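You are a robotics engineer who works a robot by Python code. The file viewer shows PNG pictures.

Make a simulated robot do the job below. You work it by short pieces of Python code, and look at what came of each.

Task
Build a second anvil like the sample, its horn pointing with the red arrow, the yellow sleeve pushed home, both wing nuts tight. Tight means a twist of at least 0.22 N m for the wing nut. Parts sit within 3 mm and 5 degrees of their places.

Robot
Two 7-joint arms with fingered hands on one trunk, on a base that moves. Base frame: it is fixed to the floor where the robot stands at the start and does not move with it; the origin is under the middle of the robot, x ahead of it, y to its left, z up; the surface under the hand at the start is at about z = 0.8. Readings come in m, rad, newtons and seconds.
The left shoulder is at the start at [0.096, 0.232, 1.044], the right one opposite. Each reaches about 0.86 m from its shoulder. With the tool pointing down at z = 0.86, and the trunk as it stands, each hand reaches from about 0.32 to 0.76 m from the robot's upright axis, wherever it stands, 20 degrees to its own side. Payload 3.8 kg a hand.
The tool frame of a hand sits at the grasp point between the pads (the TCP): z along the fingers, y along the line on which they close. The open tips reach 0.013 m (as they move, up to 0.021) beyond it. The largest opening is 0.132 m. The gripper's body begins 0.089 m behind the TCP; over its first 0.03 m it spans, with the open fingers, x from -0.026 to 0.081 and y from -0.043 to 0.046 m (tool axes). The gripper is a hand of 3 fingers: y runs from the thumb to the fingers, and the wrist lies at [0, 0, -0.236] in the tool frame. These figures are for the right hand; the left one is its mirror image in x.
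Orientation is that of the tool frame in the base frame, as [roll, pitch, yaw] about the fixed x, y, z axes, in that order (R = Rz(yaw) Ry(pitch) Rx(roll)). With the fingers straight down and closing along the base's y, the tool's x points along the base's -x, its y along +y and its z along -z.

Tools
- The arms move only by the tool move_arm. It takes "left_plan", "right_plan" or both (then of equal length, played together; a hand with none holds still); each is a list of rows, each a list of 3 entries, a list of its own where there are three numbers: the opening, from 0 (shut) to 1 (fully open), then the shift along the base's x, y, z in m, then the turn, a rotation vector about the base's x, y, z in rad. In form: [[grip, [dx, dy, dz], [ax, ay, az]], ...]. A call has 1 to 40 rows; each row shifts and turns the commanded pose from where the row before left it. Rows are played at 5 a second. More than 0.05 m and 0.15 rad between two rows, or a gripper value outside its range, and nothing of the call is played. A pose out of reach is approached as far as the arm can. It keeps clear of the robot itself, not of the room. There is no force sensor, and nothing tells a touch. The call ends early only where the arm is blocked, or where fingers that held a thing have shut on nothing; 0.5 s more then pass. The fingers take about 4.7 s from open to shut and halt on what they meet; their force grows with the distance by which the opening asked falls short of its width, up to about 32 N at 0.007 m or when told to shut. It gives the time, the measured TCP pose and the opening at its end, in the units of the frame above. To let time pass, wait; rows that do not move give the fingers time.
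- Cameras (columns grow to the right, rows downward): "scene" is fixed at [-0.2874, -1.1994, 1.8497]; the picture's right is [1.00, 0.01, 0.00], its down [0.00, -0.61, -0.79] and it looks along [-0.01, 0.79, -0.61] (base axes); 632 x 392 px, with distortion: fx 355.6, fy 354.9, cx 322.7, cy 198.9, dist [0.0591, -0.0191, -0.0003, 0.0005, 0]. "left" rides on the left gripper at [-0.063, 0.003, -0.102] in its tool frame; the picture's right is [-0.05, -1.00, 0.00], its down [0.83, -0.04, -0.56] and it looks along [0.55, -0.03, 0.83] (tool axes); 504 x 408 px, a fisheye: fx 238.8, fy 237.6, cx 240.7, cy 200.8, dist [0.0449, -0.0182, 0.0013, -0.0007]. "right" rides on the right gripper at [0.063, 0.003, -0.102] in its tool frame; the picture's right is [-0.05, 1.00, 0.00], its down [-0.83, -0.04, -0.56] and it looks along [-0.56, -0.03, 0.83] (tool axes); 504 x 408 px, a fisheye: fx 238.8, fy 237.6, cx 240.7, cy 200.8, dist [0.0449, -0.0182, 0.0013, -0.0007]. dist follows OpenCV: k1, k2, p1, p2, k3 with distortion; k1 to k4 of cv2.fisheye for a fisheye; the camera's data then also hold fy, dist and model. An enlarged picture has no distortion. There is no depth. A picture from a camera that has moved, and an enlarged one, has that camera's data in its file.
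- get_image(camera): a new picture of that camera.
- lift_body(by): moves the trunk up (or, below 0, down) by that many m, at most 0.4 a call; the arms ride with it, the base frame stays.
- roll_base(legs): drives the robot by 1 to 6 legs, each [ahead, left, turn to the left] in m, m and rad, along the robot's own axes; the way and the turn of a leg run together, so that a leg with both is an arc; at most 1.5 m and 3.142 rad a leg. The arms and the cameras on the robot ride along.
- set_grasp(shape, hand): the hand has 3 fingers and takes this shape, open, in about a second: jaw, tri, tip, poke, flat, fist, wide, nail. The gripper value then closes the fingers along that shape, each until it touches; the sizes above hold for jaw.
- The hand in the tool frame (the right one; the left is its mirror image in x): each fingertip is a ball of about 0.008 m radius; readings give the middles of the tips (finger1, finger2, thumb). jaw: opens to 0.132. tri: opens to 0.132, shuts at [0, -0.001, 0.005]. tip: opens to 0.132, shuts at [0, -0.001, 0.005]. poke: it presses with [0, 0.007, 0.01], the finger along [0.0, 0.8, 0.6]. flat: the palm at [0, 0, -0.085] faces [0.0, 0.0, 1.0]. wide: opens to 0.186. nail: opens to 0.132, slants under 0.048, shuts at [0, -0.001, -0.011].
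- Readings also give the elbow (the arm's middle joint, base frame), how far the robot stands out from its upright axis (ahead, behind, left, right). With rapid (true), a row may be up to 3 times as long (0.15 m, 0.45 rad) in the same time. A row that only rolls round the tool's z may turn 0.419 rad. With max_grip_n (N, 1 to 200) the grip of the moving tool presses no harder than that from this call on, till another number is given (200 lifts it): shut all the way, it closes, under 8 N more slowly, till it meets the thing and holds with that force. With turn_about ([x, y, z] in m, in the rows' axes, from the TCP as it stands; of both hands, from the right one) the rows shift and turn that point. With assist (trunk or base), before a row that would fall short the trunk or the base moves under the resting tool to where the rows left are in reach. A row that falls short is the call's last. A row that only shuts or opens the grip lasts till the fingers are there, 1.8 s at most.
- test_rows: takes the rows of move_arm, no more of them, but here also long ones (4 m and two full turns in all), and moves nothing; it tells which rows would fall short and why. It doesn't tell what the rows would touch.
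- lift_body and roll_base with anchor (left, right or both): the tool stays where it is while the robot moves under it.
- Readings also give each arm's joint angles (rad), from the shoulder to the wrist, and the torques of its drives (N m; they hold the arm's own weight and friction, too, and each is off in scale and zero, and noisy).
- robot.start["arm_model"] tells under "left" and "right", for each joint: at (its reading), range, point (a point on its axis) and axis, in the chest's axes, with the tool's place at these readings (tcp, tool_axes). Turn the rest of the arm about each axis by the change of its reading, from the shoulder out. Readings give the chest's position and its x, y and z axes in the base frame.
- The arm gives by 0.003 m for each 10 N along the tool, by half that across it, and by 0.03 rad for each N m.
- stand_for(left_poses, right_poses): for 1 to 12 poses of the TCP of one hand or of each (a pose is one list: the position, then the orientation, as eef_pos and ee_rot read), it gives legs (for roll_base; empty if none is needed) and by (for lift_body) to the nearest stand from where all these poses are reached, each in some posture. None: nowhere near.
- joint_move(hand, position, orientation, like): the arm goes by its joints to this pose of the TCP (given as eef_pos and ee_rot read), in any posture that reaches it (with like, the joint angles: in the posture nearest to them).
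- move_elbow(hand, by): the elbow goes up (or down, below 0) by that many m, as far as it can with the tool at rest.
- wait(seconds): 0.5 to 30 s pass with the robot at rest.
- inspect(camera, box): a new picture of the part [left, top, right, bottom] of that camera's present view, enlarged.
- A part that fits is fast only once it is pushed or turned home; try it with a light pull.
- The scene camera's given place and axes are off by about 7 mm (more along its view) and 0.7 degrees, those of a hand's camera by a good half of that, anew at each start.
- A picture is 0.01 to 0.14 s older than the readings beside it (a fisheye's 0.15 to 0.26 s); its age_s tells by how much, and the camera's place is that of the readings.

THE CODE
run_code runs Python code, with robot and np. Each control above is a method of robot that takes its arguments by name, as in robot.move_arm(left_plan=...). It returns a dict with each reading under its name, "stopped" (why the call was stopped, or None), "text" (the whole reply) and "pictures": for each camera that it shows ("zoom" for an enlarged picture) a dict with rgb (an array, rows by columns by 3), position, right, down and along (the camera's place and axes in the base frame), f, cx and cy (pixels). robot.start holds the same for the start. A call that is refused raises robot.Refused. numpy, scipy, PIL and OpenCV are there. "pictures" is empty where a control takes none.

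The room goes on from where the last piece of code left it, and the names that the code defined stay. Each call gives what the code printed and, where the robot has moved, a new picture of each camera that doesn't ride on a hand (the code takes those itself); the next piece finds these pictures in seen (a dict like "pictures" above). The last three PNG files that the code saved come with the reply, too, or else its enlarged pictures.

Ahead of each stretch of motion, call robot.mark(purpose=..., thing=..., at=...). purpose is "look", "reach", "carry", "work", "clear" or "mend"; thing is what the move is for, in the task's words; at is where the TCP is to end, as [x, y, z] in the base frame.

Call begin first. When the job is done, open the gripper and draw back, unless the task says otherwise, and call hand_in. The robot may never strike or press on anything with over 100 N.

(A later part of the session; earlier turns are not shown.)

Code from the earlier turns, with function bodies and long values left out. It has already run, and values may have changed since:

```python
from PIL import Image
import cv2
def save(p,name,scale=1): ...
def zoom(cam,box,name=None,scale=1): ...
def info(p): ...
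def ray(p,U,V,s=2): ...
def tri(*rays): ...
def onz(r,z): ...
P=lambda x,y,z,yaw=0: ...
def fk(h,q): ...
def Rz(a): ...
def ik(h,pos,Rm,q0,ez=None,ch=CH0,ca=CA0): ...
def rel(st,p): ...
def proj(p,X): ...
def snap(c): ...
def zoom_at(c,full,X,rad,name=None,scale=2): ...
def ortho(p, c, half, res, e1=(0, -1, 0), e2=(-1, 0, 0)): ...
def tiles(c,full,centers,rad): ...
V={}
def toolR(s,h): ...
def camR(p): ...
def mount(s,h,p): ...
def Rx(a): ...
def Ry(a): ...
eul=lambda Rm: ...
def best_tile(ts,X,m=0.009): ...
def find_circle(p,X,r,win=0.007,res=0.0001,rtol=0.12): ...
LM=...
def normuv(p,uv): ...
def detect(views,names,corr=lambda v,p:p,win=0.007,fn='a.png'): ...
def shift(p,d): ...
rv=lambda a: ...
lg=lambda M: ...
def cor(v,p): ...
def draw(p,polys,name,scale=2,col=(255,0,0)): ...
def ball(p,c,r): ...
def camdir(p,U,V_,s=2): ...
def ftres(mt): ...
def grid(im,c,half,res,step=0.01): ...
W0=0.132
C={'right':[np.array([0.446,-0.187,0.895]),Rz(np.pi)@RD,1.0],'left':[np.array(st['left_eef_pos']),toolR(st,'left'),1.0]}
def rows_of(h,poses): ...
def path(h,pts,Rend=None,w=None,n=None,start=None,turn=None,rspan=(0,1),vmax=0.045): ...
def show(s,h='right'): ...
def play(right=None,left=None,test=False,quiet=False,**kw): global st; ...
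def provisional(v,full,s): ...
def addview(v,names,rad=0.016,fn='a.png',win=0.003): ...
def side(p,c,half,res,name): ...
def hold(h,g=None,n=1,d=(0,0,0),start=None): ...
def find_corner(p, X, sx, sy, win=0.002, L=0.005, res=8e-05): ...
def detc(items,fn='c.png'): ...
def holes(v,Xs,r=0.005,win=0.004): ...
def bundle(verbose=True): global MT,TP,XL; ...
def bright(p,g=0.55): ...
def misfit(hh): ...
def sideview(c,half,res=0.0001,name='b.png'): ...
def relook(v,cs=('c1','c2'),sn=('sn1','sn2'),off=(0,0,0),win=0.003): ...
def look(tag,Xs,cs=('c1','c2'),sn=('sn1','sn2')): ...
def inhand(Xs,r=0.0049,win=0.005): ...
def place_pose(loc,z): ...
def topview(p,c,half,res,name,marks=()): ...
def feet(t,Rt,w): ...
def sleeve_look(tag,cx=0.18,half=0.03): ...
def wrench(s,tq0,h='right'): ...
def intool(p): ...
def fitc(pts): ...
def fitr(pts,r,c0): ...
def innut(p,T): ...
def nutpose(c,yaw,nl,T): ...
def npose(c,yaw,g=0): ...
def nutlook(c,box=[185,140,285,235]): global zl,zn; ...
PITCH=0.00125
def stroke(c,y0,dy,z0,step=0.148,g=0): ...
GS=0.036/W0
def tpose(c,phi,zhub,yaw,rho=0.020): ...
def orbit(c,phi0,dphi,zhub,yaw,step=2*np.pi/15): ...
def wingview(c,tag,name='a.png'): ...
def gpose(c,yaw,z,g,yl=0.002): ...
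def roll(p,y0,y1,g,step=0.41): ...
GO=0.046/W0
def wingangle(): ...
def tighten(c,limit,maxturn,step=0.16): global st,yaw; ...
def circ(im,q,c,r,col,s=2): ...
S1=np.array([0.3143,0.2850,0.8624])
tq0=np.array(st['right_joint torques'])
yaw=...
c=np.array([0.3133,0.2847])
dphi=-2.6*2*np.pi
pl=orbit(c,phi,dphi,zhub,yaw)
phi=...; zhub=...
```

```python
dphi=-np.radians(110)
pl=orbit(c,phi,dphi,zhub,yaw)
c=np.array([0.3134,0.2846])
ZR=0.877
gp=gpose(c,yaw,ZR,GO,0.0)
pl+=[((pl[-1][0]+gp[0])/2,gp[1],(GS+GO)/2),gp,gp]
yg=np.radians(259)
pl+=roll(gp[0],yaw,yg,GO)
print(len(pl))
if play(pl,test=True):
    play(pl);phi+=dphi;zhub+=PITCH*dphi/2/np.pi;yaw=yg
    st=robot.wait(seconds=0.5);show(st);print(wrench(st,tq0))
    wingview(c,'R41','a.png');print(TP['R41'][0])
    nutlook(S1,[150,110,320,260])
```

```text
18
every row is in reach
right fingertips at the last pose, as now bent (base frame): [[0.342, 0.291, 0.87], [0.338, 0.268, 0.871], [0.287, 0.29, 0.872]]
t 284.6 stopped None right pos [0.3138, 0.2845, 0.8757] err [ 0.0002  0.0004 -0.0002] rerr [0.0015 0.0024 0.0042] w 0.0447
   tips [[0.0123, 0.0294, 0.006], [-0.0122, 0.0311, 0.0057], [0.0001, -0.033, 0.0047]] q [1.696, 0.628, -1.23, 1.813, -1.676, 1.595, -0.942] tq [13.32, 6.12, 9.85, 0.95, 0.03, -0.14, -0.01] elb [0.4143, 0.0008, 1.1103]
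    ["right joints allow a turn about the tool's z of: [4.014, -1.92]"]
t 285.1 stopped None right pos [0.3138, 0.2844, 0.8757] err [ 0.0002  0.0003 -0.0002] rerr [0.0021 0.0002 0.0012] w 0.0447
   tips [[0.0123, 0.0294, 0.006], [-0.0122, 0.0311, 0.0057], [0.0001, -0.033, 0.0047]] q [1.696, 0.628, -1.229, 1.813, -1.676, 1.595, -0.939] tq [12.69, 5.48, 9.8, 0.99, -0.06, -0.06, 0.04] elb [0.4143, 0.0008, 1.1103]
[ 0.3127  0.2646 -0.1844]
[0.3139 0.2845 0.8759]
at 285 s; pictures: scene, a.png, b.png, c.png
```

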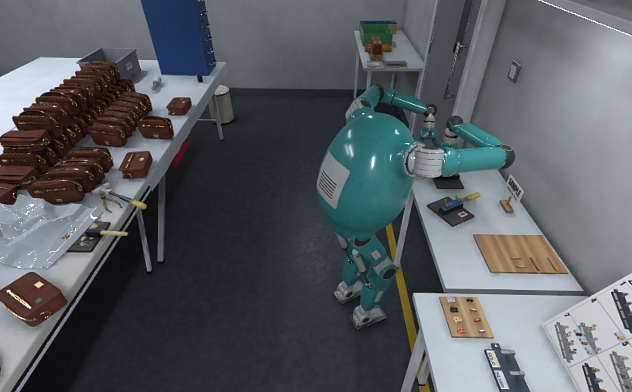

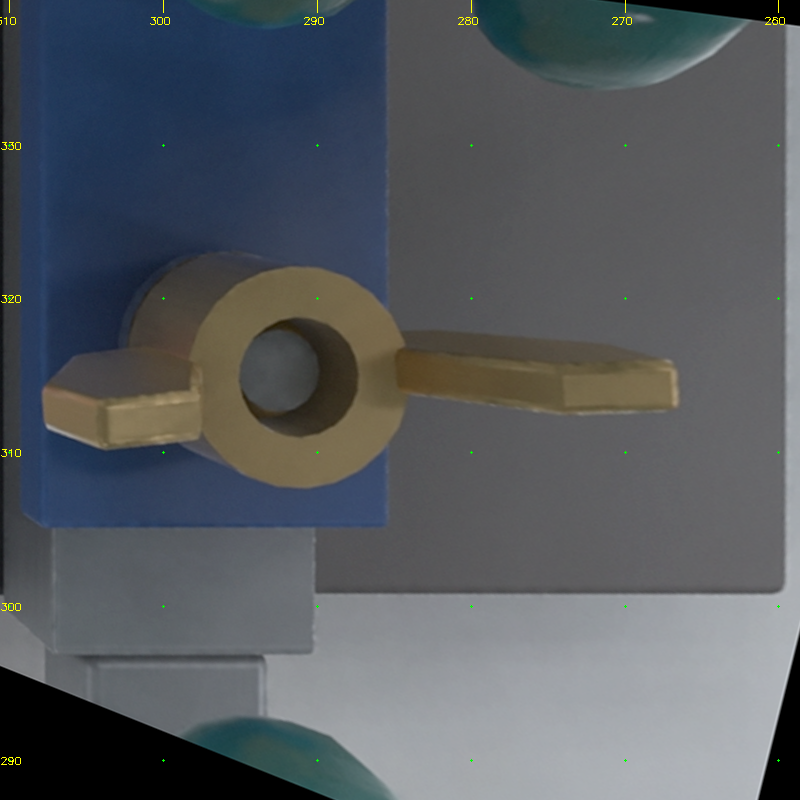

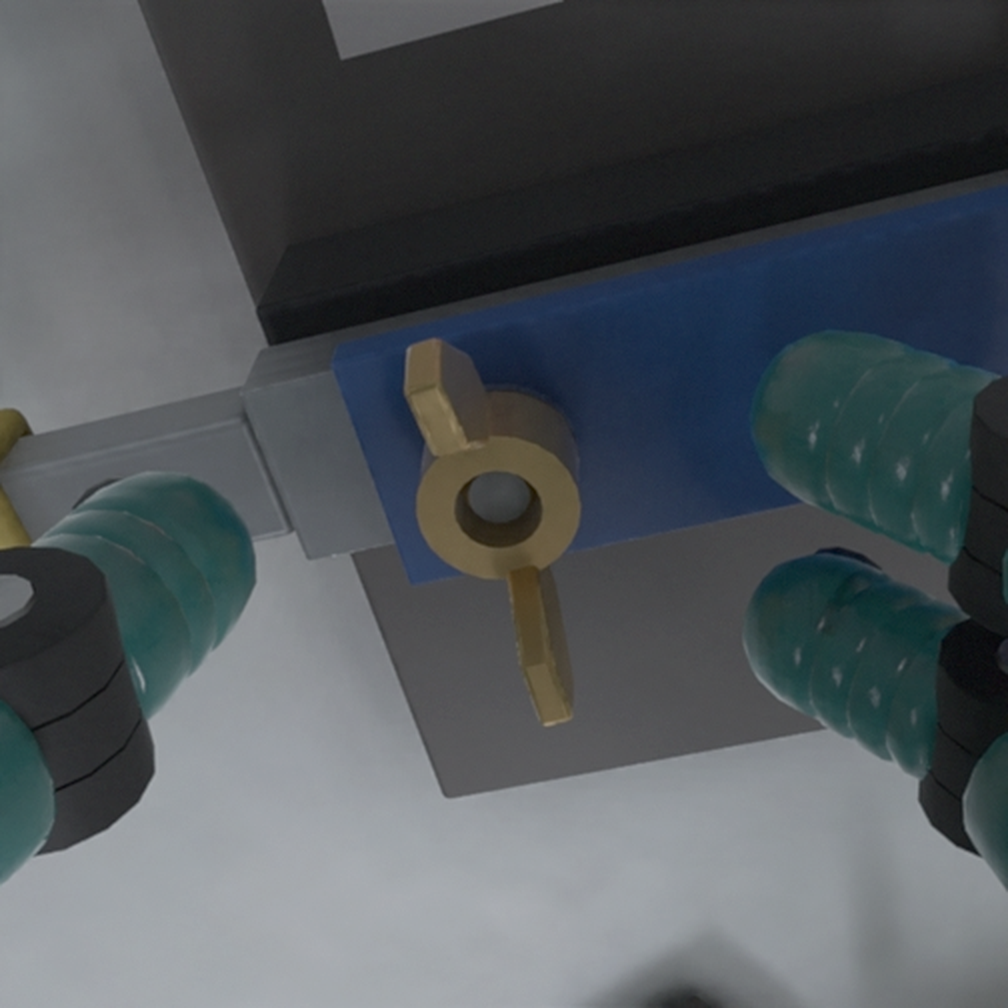

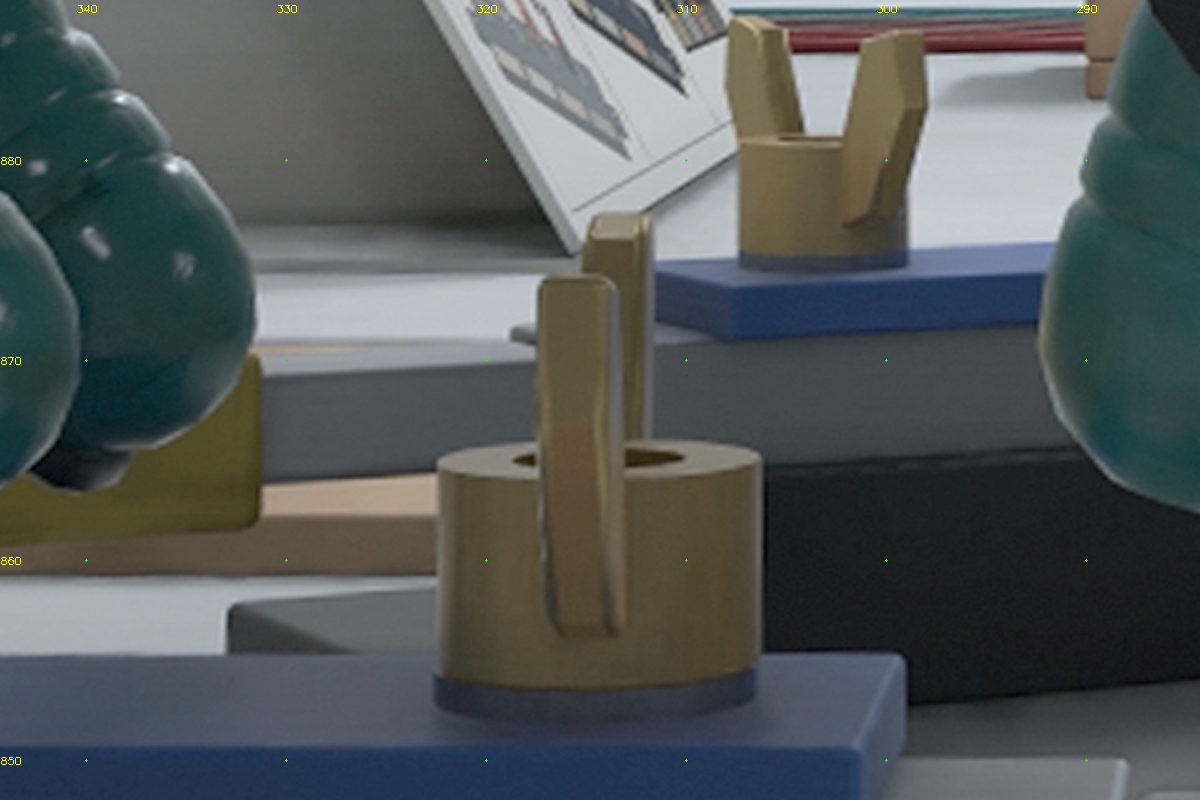

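```python
c=np.array([0.3130,0.2850]);ZG=0.8694
yg=np.radians(272)
pl=[gpose(c,yaw+(yg-yaw)*a,ZR+(ZG-ZR)*a*a,GO+(0.02/W0-GO)*a,0.002*a) for a in np.arange(1,7)/6]
pl+=[gpose(c,yg,ZG,0,0.002)]
if play(pl,test=True):
    play(pl,max_grip_n=32);yaw=yg
    st=robot.wait(seconds=0.5);show(st);print(wrench(st,tq0))
    nutlook(S1)
```

```text
every row is in reach
right fingertips at the last pose, as now bent (base frame): [[0.342, 0.298, 0.863], [0.344, 0.274, 0.863], [0.279, 0.284, 0.864]]
t 288.1 stopped None right pos [0.3125, 0.2857, 0.8687] err [0.0013 0.0013 0.0004] rerr [-0.0001  0.0036 -0.0007] w 0.0099
   tips [[0.0112, 0.0075, 0.0041], [-0.0119, 0.0093, 0.0048], [-0.0001, -0.0128, 0.0012]] q [1.693, 0.621, -1.246, 1.81, -1.682, 1.581, -1.162] tq [12.84, 5.25, 9.72, 0.98, 0.29, 0.07, -0.05] elb [0.4128, 0.0018, 1.1044]
    ["right joints allow a turn about the tool's z of: [4.189, -1.745]"]
t 288.6 stopped None right pos [0.3126, 0.2857, 0.8687] err [0.0014 0.0013 0.0004] rerr [-0.0001  0.0036 -0.0007] w 0.0097
   tips [[0.0112, 0.0075, 0.0041], [-0.0119, 0.0093, 0.0048], [-0.0001, -0.0113, 0.0013]] q [1.691, 0.621, -1.246, 1.81, -1.682, 1.58, -1.162] tq [12.58, 5.94, 9.34, 1.09, 0.14, 0.1, -0.02] elb [0.4128, 0.0018, 1.1044]
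[-0.0311 -0.7496 -0.3229]
at 289 s; pictures: scene, b.png, c.png
```

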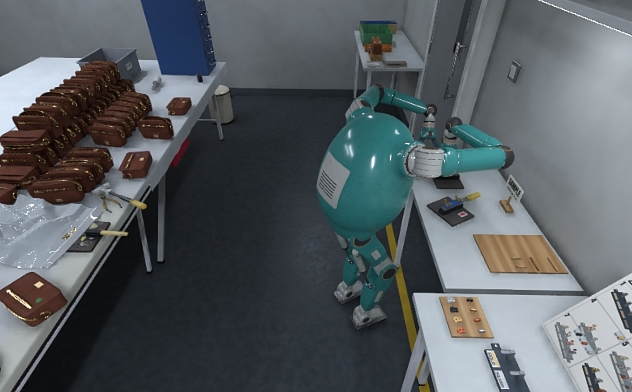

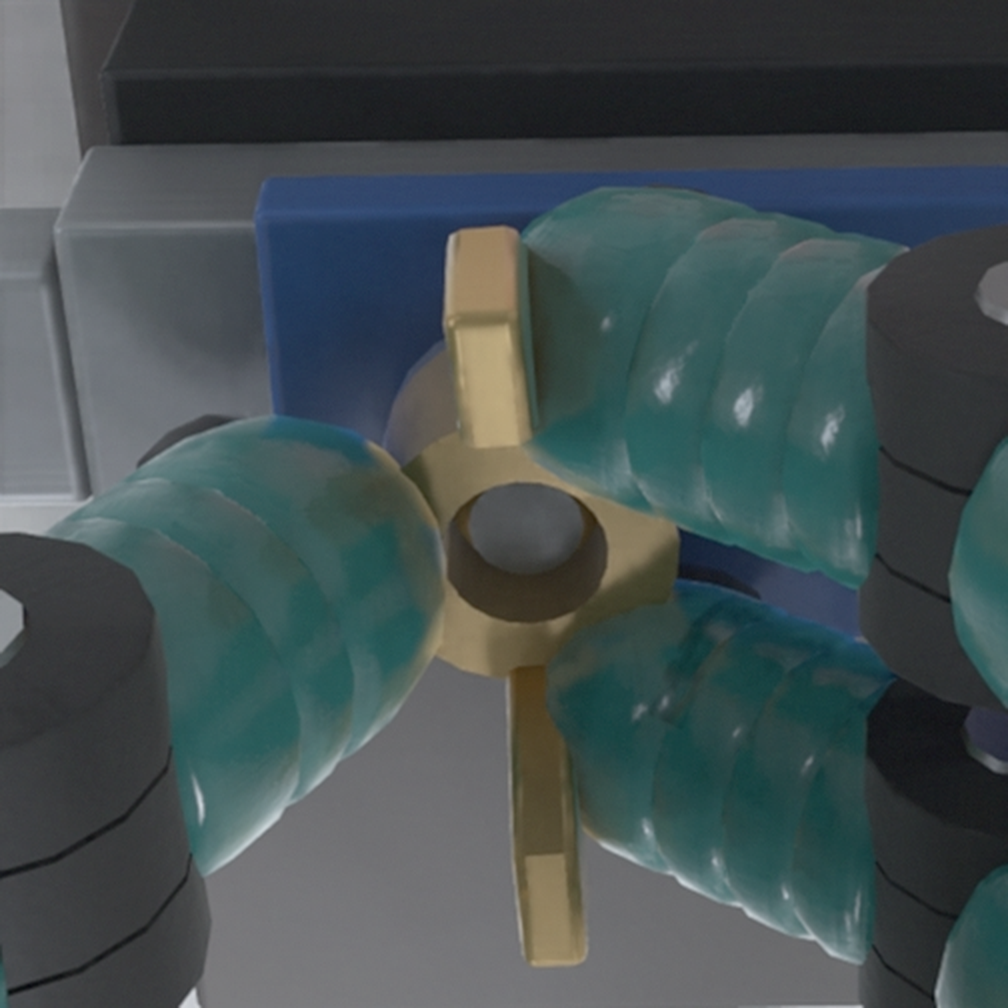

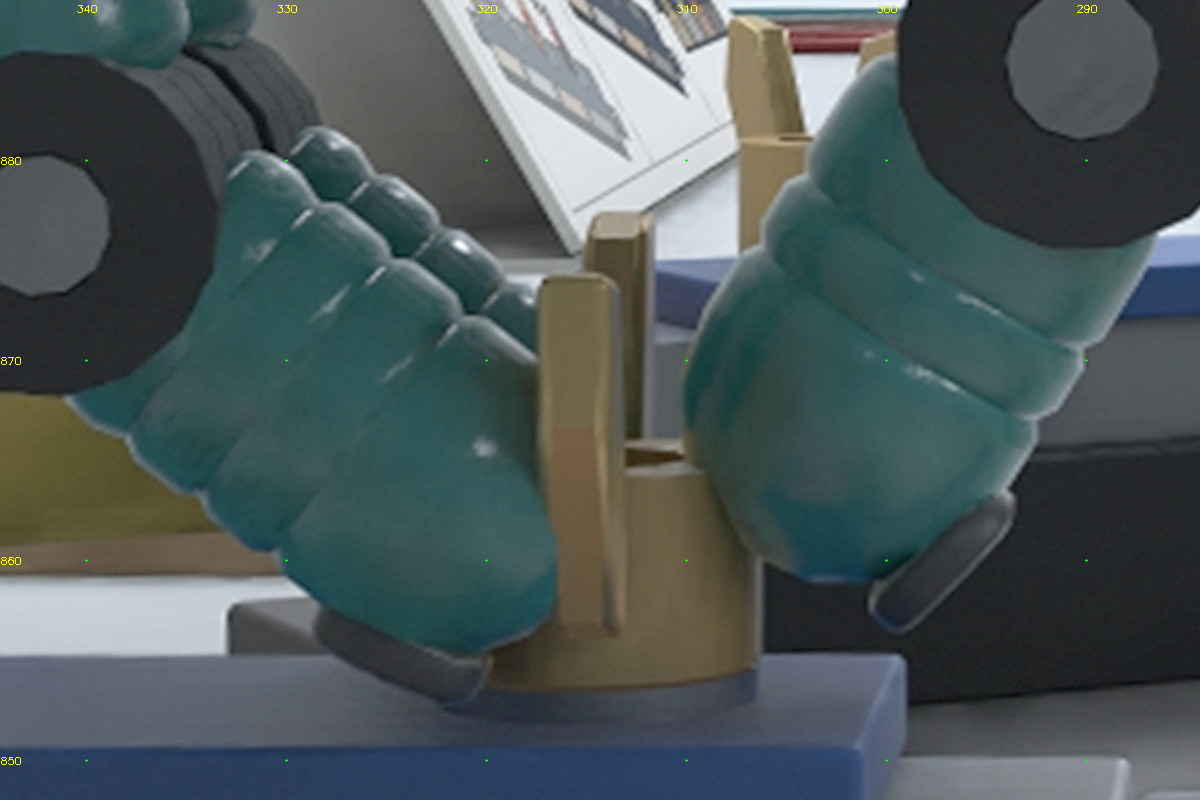

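```python
tighten(c,0.2,0.56,0.28)
tighten(c,0.31,2.0,0.16)
print(np.degrees(yaw))
nutlook(S1)
```

```text
256.0 tq7 0.07 lag 0.0003 w 0.008 [[0.0116, 0.0055, 0.0038], [-0.0119, 0.0093, 0.0048], [0.0004, -0.0062, -0.0008]] [-1.9916  0.5795 -4.9814]
239.9 tq7 0.04 lag 0.0023 w 0.0079 [[0.0116, 0.0055, 0.0038], [-0.0119, 0.0093, 0.0048], [0.0004, -0.0062, -0.0008]] [-1.9937  2.2906 -5.576 ]
held [0.05, 0.04]
230.7 tq7 0.07 lag -0.0007 w 0.0074 [[0.012, 0.0063, 0.0033], [-0.0119, 0.0093, 0.0048], [0.0004, -0.0062, -0.0008]] [-1.7343  1.5537 -5.0641]
221.6 tq7 0.07 lag 0.0003 w 0.0073 [[0.012, 0.0063, 0.0033], [-0.0119, 0.0093, 0.0048], [0.0004, -0.0062, -0.0008]] [-1.7805  0.6192 -5.2717]
212.4 tq7 -0.01 lag -0.0027 w 0.0073 [[0.012, 0.0063, 0.0033], [-0.0119, 0.0093, 0.0048], [0.0, -0.0067, -0.0008]] [-3.4782  1.4584 -4.3649]
203.2 tq7 0.07 lag 0.0053 w 0.0074 [[0.012, 0.0063, 0.0033], [-0.0122, 0.0089, 0.0061], [0.0, -0.0067, -0.0008]] [-2.4288  1.0133 -4.9125]
194.1 tq7 0.07 lag 0.0063 w 0.0074 [[0.012, 0.0063, 0.0033], [-0.0122, 0.0089, 0.0061], [0.0, -0.0067, -0.0008]] [-2.4219  3.1616 -5.6741]
184.9 tq7 0.07 lag 0.0003 w 0.0074 [[0.012, 0.0063, 0.0033], [-0.0122, 0.0089, 0.0061], [0.0, -0.0067, -0.0008]] [-2.1297  3.1162 -5.6189]
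175.7 tq7 0.09 lag -0.0007 w 0.0074 [[0.012, 0.0063, 0.0033], [-0.0122, 0.0089, 0.0061], [0.0, -0.0067, -0.0008]] [-1.8506  3.6175 -4.9371]
166.6 tq7 0.07 lag 0.0003 w 0.0074 [[0.012, 0.0063, 0.0033], [-0.0122, 0.0089, 0.0061], [0.0, -0.0067, -0.0008]] [ 0.3905  3.3966 -5.3083]
157.4 tq7 0.07 lag 0.0023 w 0.0074 [[0.012, 0.0063, 0.0033], [-0.0122, 0.0089, 0.0061], [0.0, -0.0067, -0.0008]] [ 0.0599  3.0051 -5.8913]
148.2 tq7 0.09 lag 0.0063 w 0.0074 [[0.012, 0.0063, 0.0033], [-0.0122, 0.0089, 0.0061], [0.0, -0.0067, -0.0008]] [-0.1676  3.8684 -5.8062]
139.1 tq7 0.11 lag 0.0023 w 0.0074 [[0.012, 0.0063, 0.0033], [-0.0122, 0.0089, 0.0061], [0.0, -0.0067, -0.0008]] [-0.4466  3.6263 -5.5292]
129.9 tq7 0.12 lag 0.0053 w 0.0074 [[0.0122, 0.0045, 0.0039], [-0.0122, 0.0089, 0.0061], [0.0, -0.0067, -0.0008]] [-0.7975  4.7198 -5.5774]
120.7 tq7 0.12 lag 0.0093 w 0.007 [[0.0122, 0.0045, 0.0039], [-0.0113, 0.0106, 0.0056], [0.0, -0.0067, -0.0008]] [ 1.1212  6.3338 -3.1994]
held [0.09, 0.1]
120.73914208546256
at 302 s; pictures: scene, b.png, c.png
```

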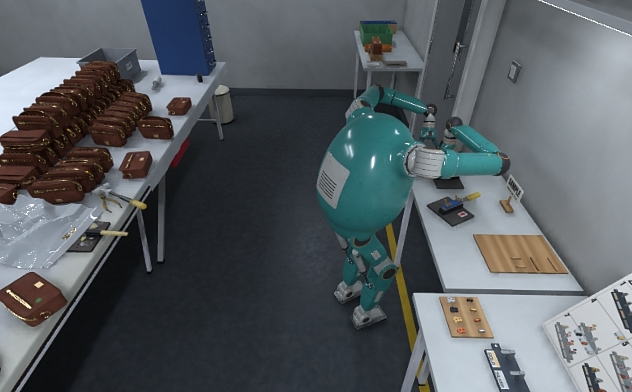

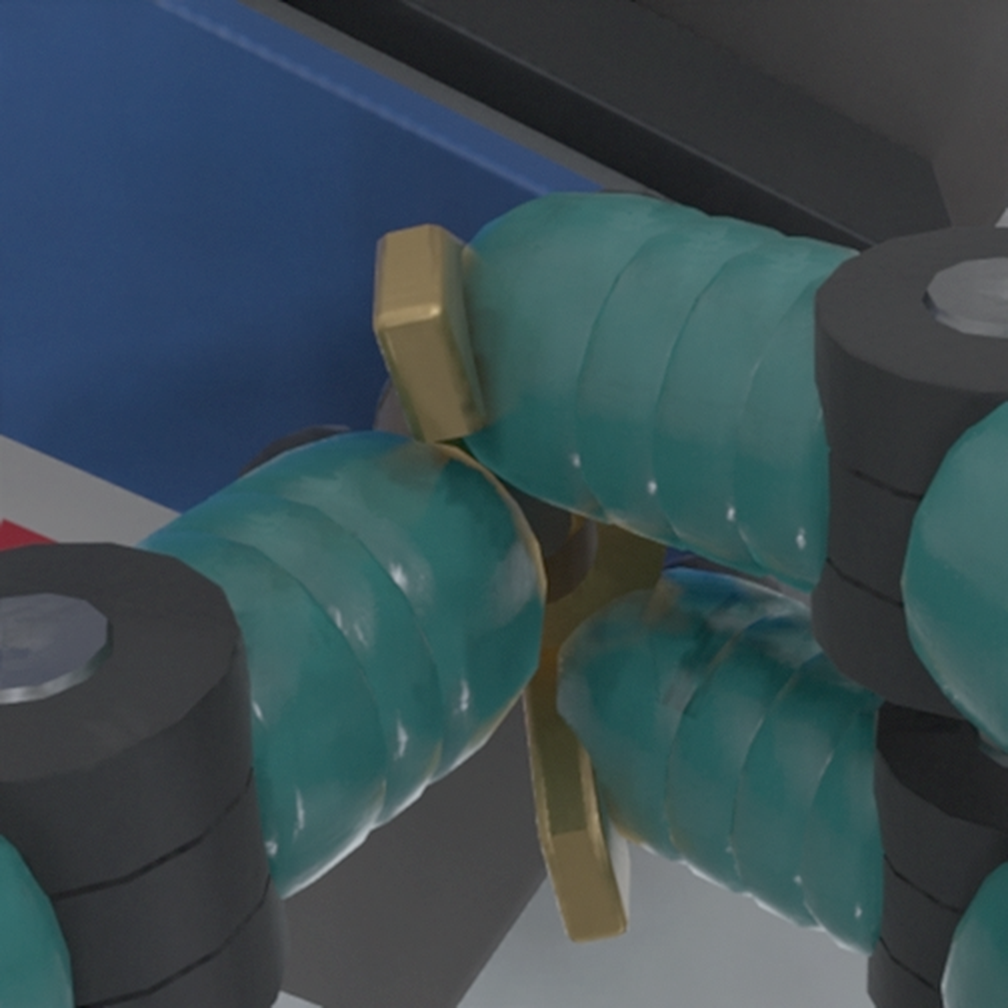

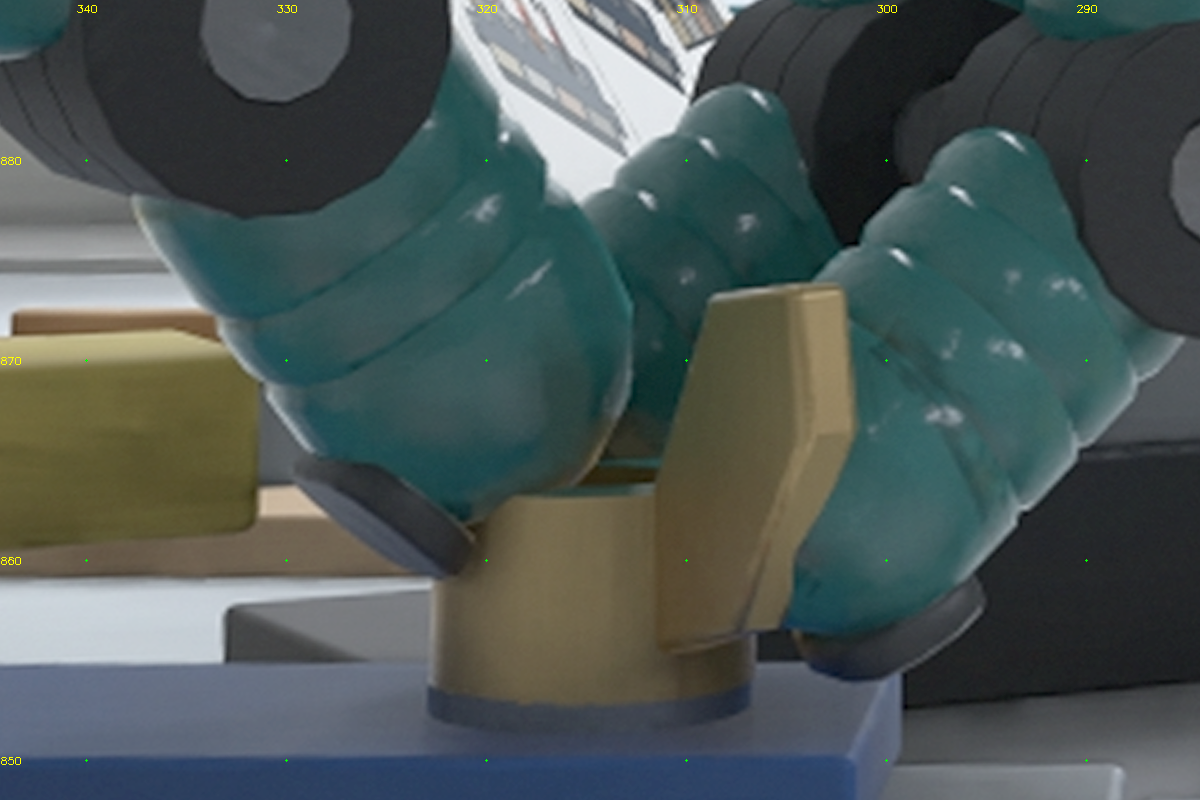

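```python
c=c+[0,-0.0008]
tighten(c,0.33,1.44,0.16)
print(np.degrees(yaw),st['right_joint angles'])
nutlook(S1)
```

```text
111.6 tq7 0.18 lag 0.0033 w 0.007 [[0.0122, 0.0045, 0.0039], [-0.0113, 0.0106, 0.0056], [0.0001, -0.0066, 0.0]] [ 0.8121  4.0237 -5.8388]
102.4 tq7 0.21 lag 0.0043 w 0.0069 [[0.0122, 0.0045, 0.0039], [-0.0113, 0.0106, 0.0056], [0.0001, -0.0066, 0.0]] [ 1.3979  1.459  -4.4243]
93.2 tq7 0.26 lag 0.0083 w 0.0073 [[0.0122, 0.0045, 0.0039], [-0.0113, 0.0106, 0.0056], [0.0001, -0.0066, 0.0]] [ 2.9733  2.1648 -4.6848]
84.1 tq7 0.29 lag 0.0163 w 0.0072 [[0.0121, 0.0034, 0.0046], [-0.0113, 0.0106, 0.0056], [0.0001, -0.0066, 0.0]] [ 3.7516  1.6148 -4.6622]
74.9 tq7 0.35 lag 0.0093 w 0.0063 [[0.0123, 0.0025, 0.0023], [-0.0118, 0.0105, 0.0056], [0.0001, -0.0066, 0.0]] [ 4.3996  0.9332 -4.8925]
held [0.31, 0.3]
74.90251847499673 [1.555, 0.564, -1.07, 1.813, -1.801, 1.745, 2.239]
at 307 s; pictures: scene, b.png, c.png
```

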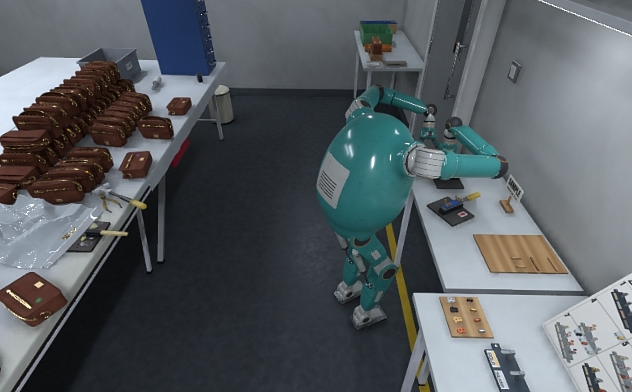

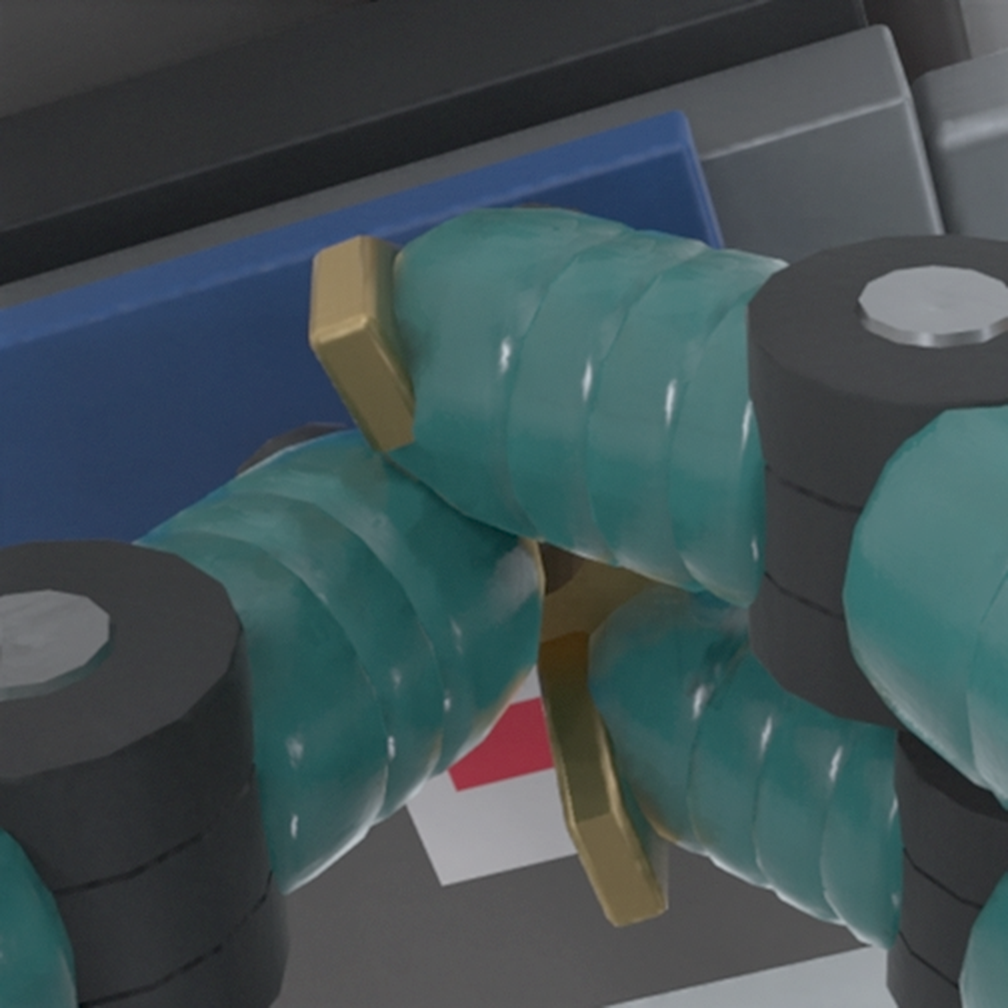

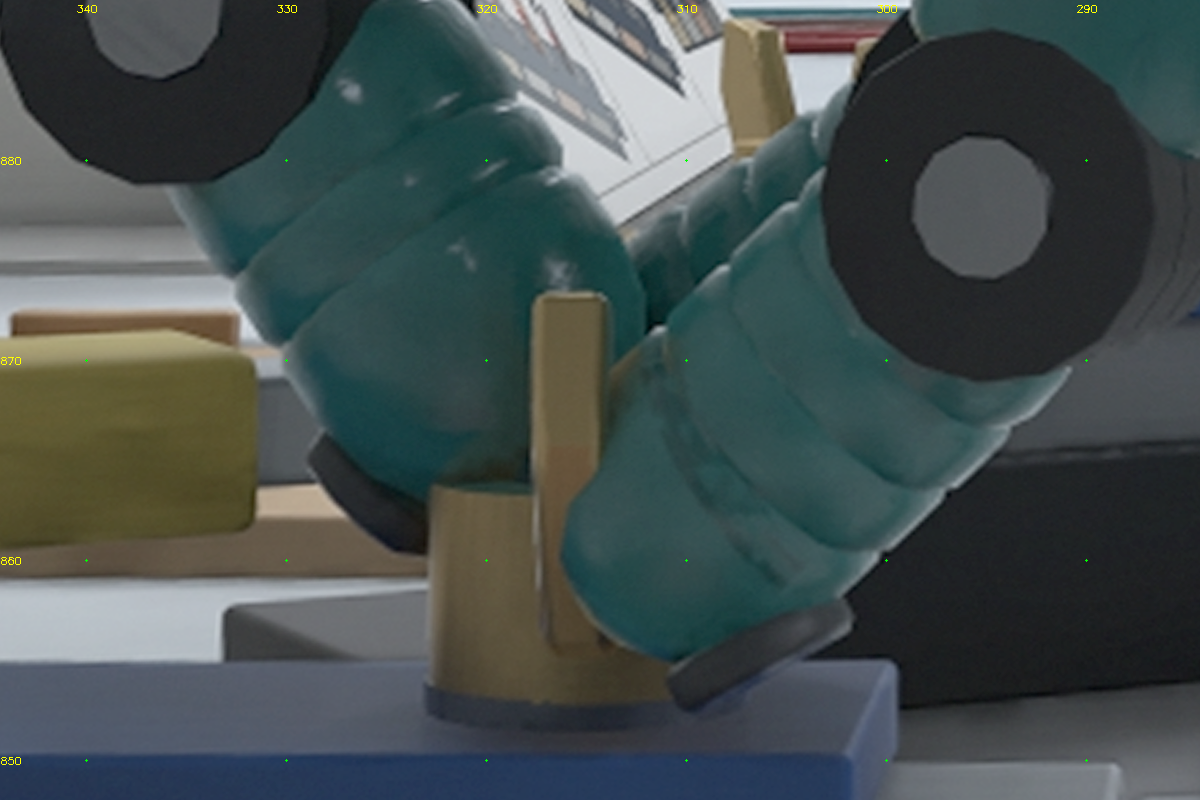

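```python
c=c+[-0.0005,0]
tighten(c,0.33,0.16,0.16)
print(np.degrees(yaw),st['right_joint angles'])
nutlook(S1)
sideview((0.3803,0.285,0.859),(0.012,0.009),0.00002,'a.png')
```

```text
65.7 tq7 0.44 lag 0.0133 w 0.0061 [[0.0119, 0.001, 0.0015], [-0.0118, 0.0105, 0.0056], [0.0001, -0.0066, 0.0]] [ 2.2106  0.9181 -5.0081]
held [0.39, 0.41]
65.73519375290356 [1.548, 0.559, -1.059, 1.813, -1.808, 1.756, 2.395]
at 308 s; pictures: scene, b.png, c.png, a.png
```

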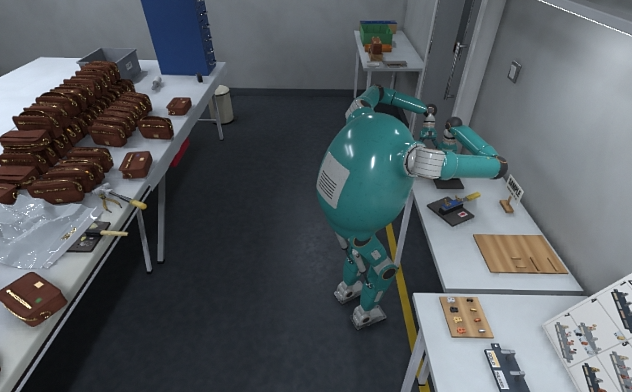

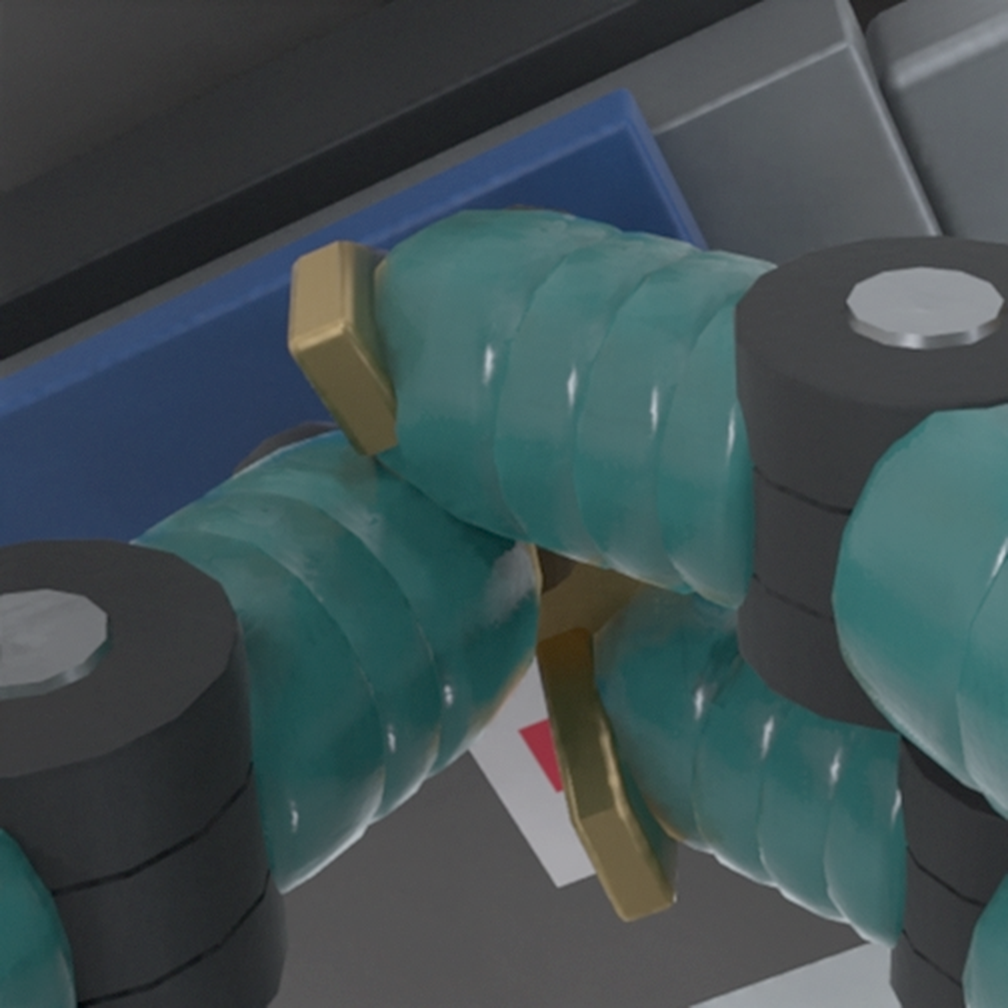

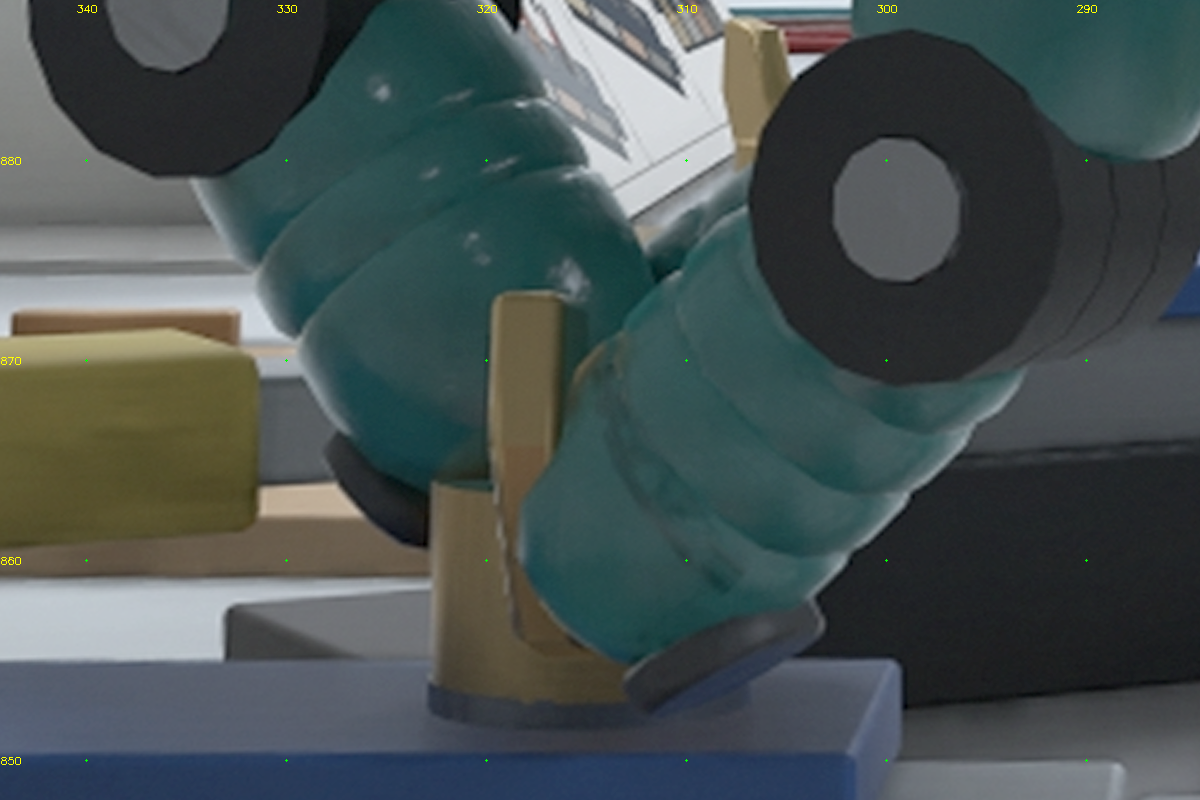

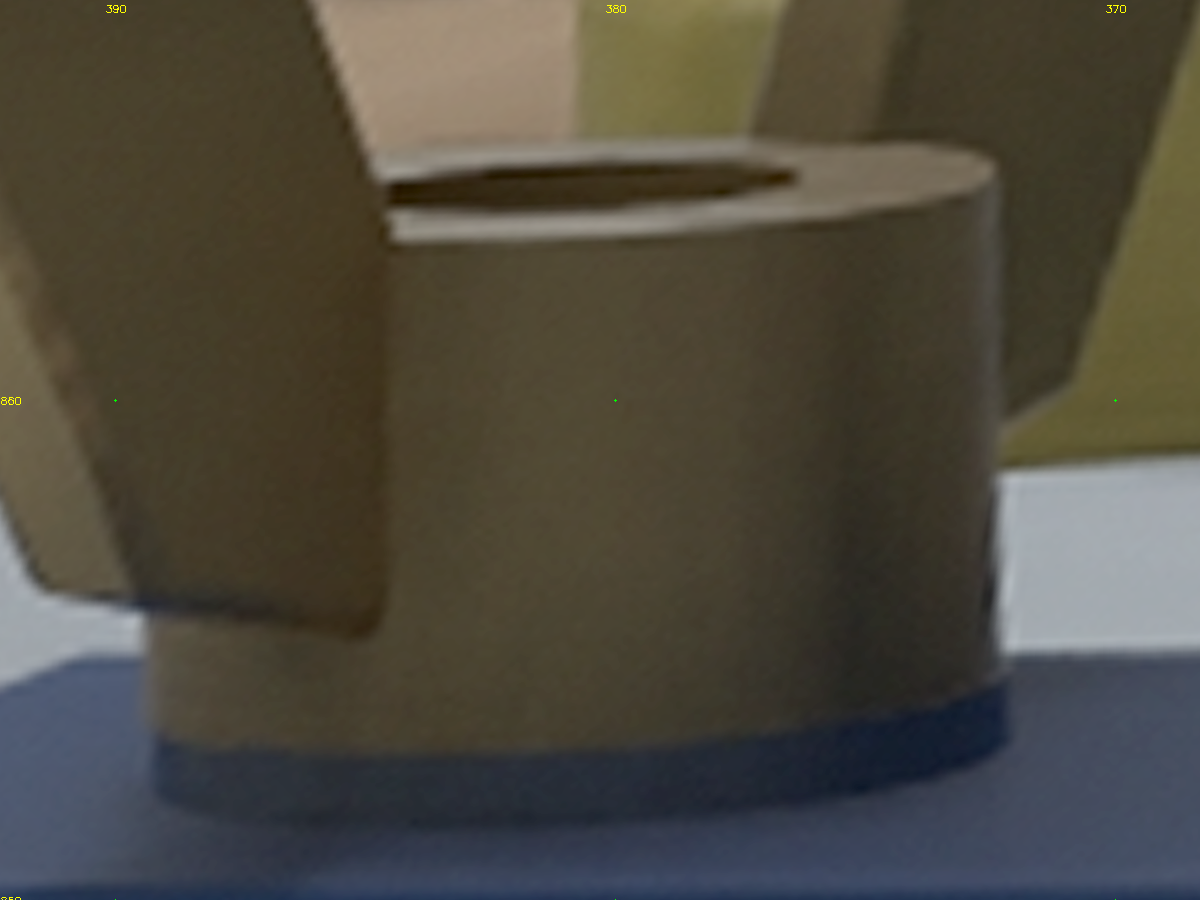

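```python
p0=C['right'][0].copy()
robot.mark(purpose="clear",thing="second wing nut",at=[float(p0[0]),float(p0[1]),0.96])
pl=hold('right',0.03/W0,1)
pl+=path('right',[(p0[0],p0[1],0.96)],start=pl[-1],w=0.06,n=7)
play(pl)
st=robot.wait(seconds=0.5)
addview('R42',[])
save(V['R42'][0],'a.png',2)
zl=sideview((0.347,0.285,0.85),(0.07,0.04),0.00011,'b.png')
zl2=sideview((0.235,0.285,0.845),(0.075,0.035),0.00012,'c.png')
```

```text
t 311.1 stopped None right pos [0.3148, 0.284, 0.9604] err [0.0006 0.001  0.0004] rerr [ 0.0018 -0.0058  0.0043] w 0.0598
   tips [[0.0123, 0.0382, 0.005], [-0.0118, 0.0384, 0.0053], [0.0002, -0.0385, 0.0038]] q [1.803, 0.651, -1.096, 1.813, -1.541, 1.737, 2.442] tq [13.51, 5.28, 9.75, 0.39, 0.04, 0.0, 0.04] elb [0.4141, 0.0067, 1.1471]
    ["right joints allow a turn about the tool's z of: [0.524, -5.411]"]
at 312 s; pictures: scene, a.png, b.png, c.png
```

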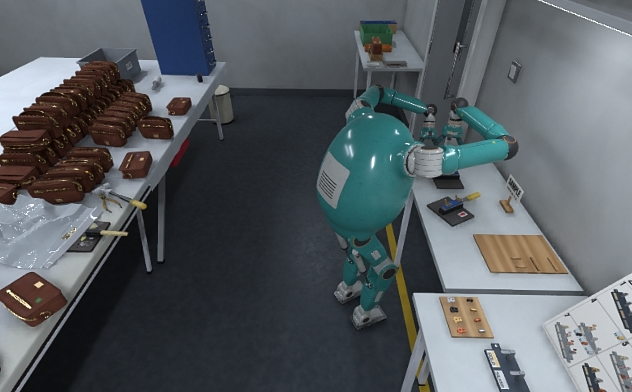

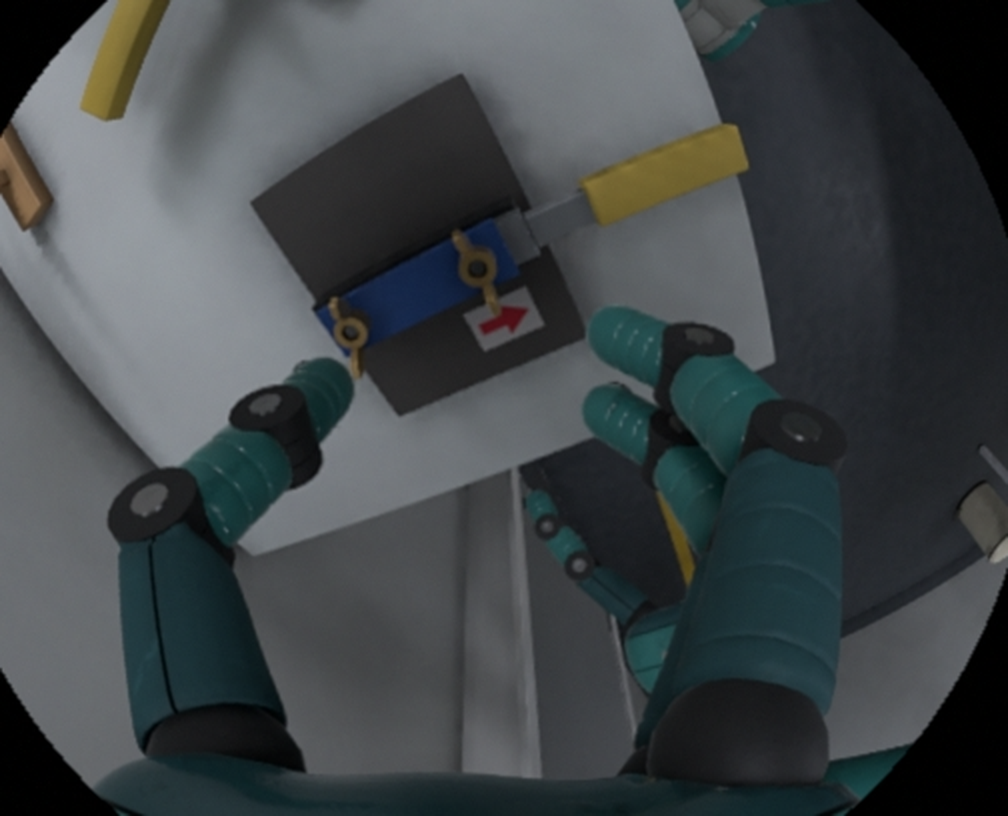

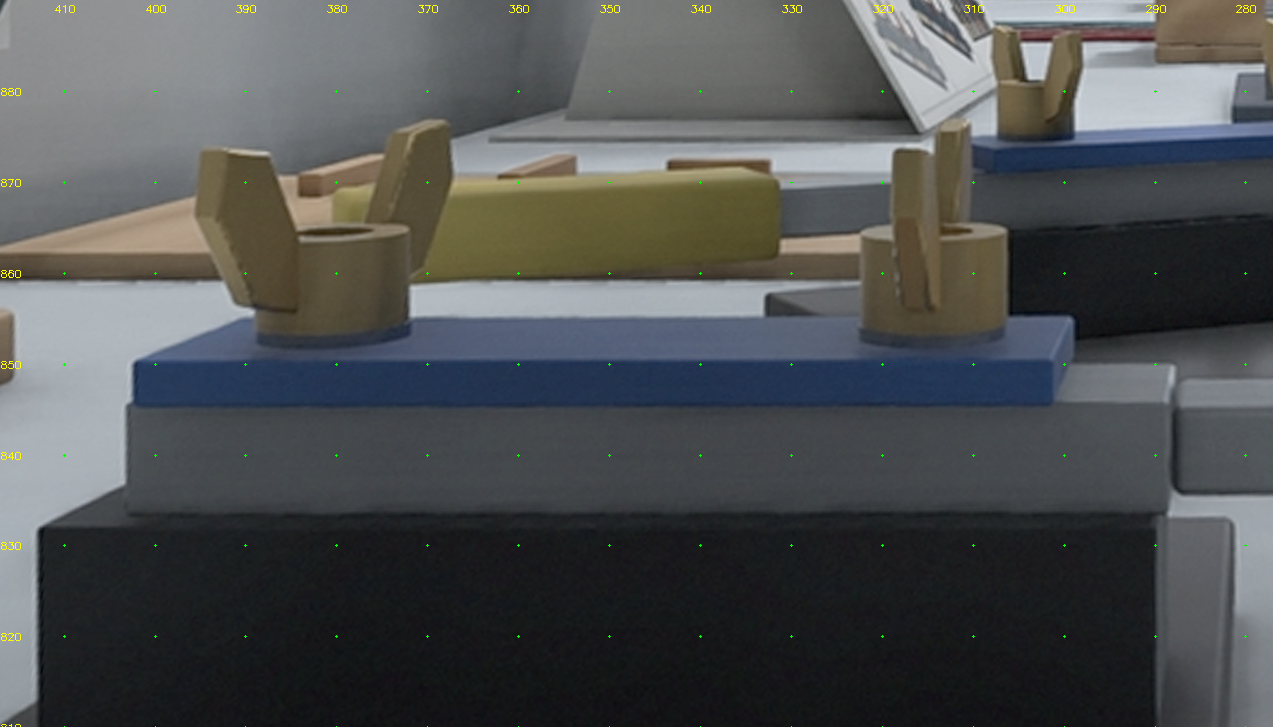

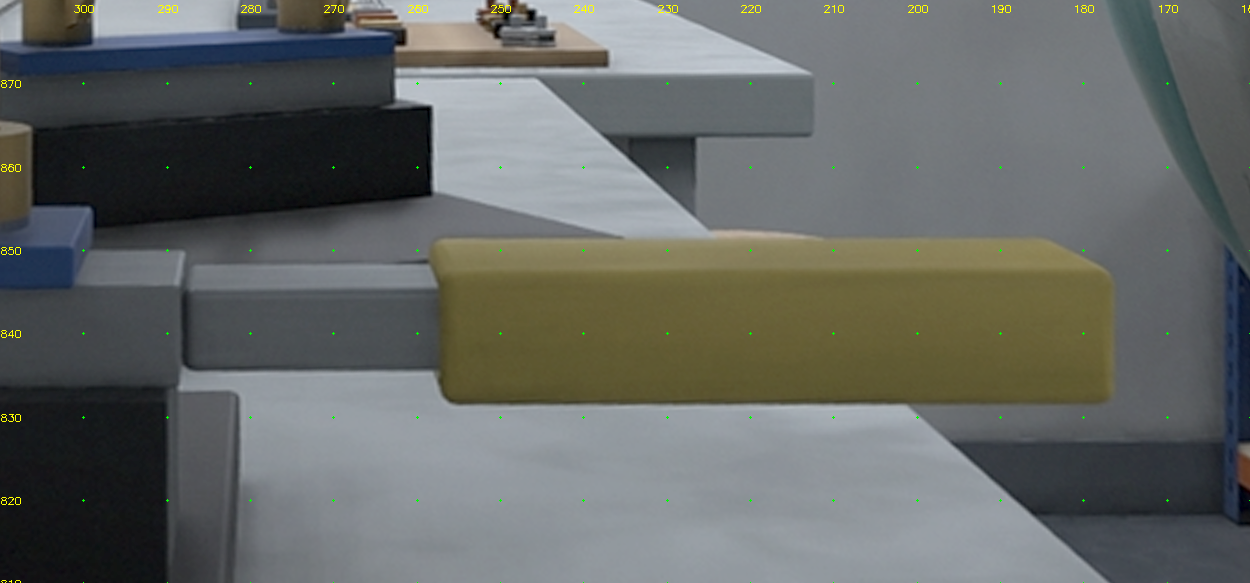

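```python
a_,b_=LM['sn1'][0],LM['sn2'][0];u=(b_-a_);u[2]=0;u/=np.linalg.norm(u)
fl=snap('left')
def prof(stud,u):
    cc=np.array([stud[0],stud[1],0.848])+u*0.06
    z=cor('L5',zoom_at('left',cor('L5',fl),cc,0.09))
    im=ortho(bright(z,0.75),cc,(0.085,0.028),0.000135,e1=u,e2=(0,0,-1)).copy();H,W=im.shape[:2]
    for i in range(-2,15):
        x=int(round(W/2+(i*0.01-0.06)/0.000135));cv2.putText(im,str(i*10),(x-8,12),0,0.4,(255,255,0),1)
        for j in range(-2,3): cv2.circle(im,(x,int(H/2+j*0.01/0.000135)),1,(0,255,0),-1)
    return im
Image.fromarray(np.vstack([prof(b_,u),prof((0.3143,0.285),np.array([-1.,0,0]))])).save('a.png')
full=cor('R42',V['R42'][0])
z=cor('R42',zoom_at('right',full,(0.30,0.285,0.85),0.125))
im=ortho(bright(z,0.8),(0.295,0.285,0.85),(0.13,0.05),0.0002,e1=(1,0,0),e2=(0,-1,0));Image.fromarray(im).save('b.png')
zoom('scene',[400,140,600,340],'c.png',2)
```

```text
at 312 s; pictures: a.png, b.png, c.png
```

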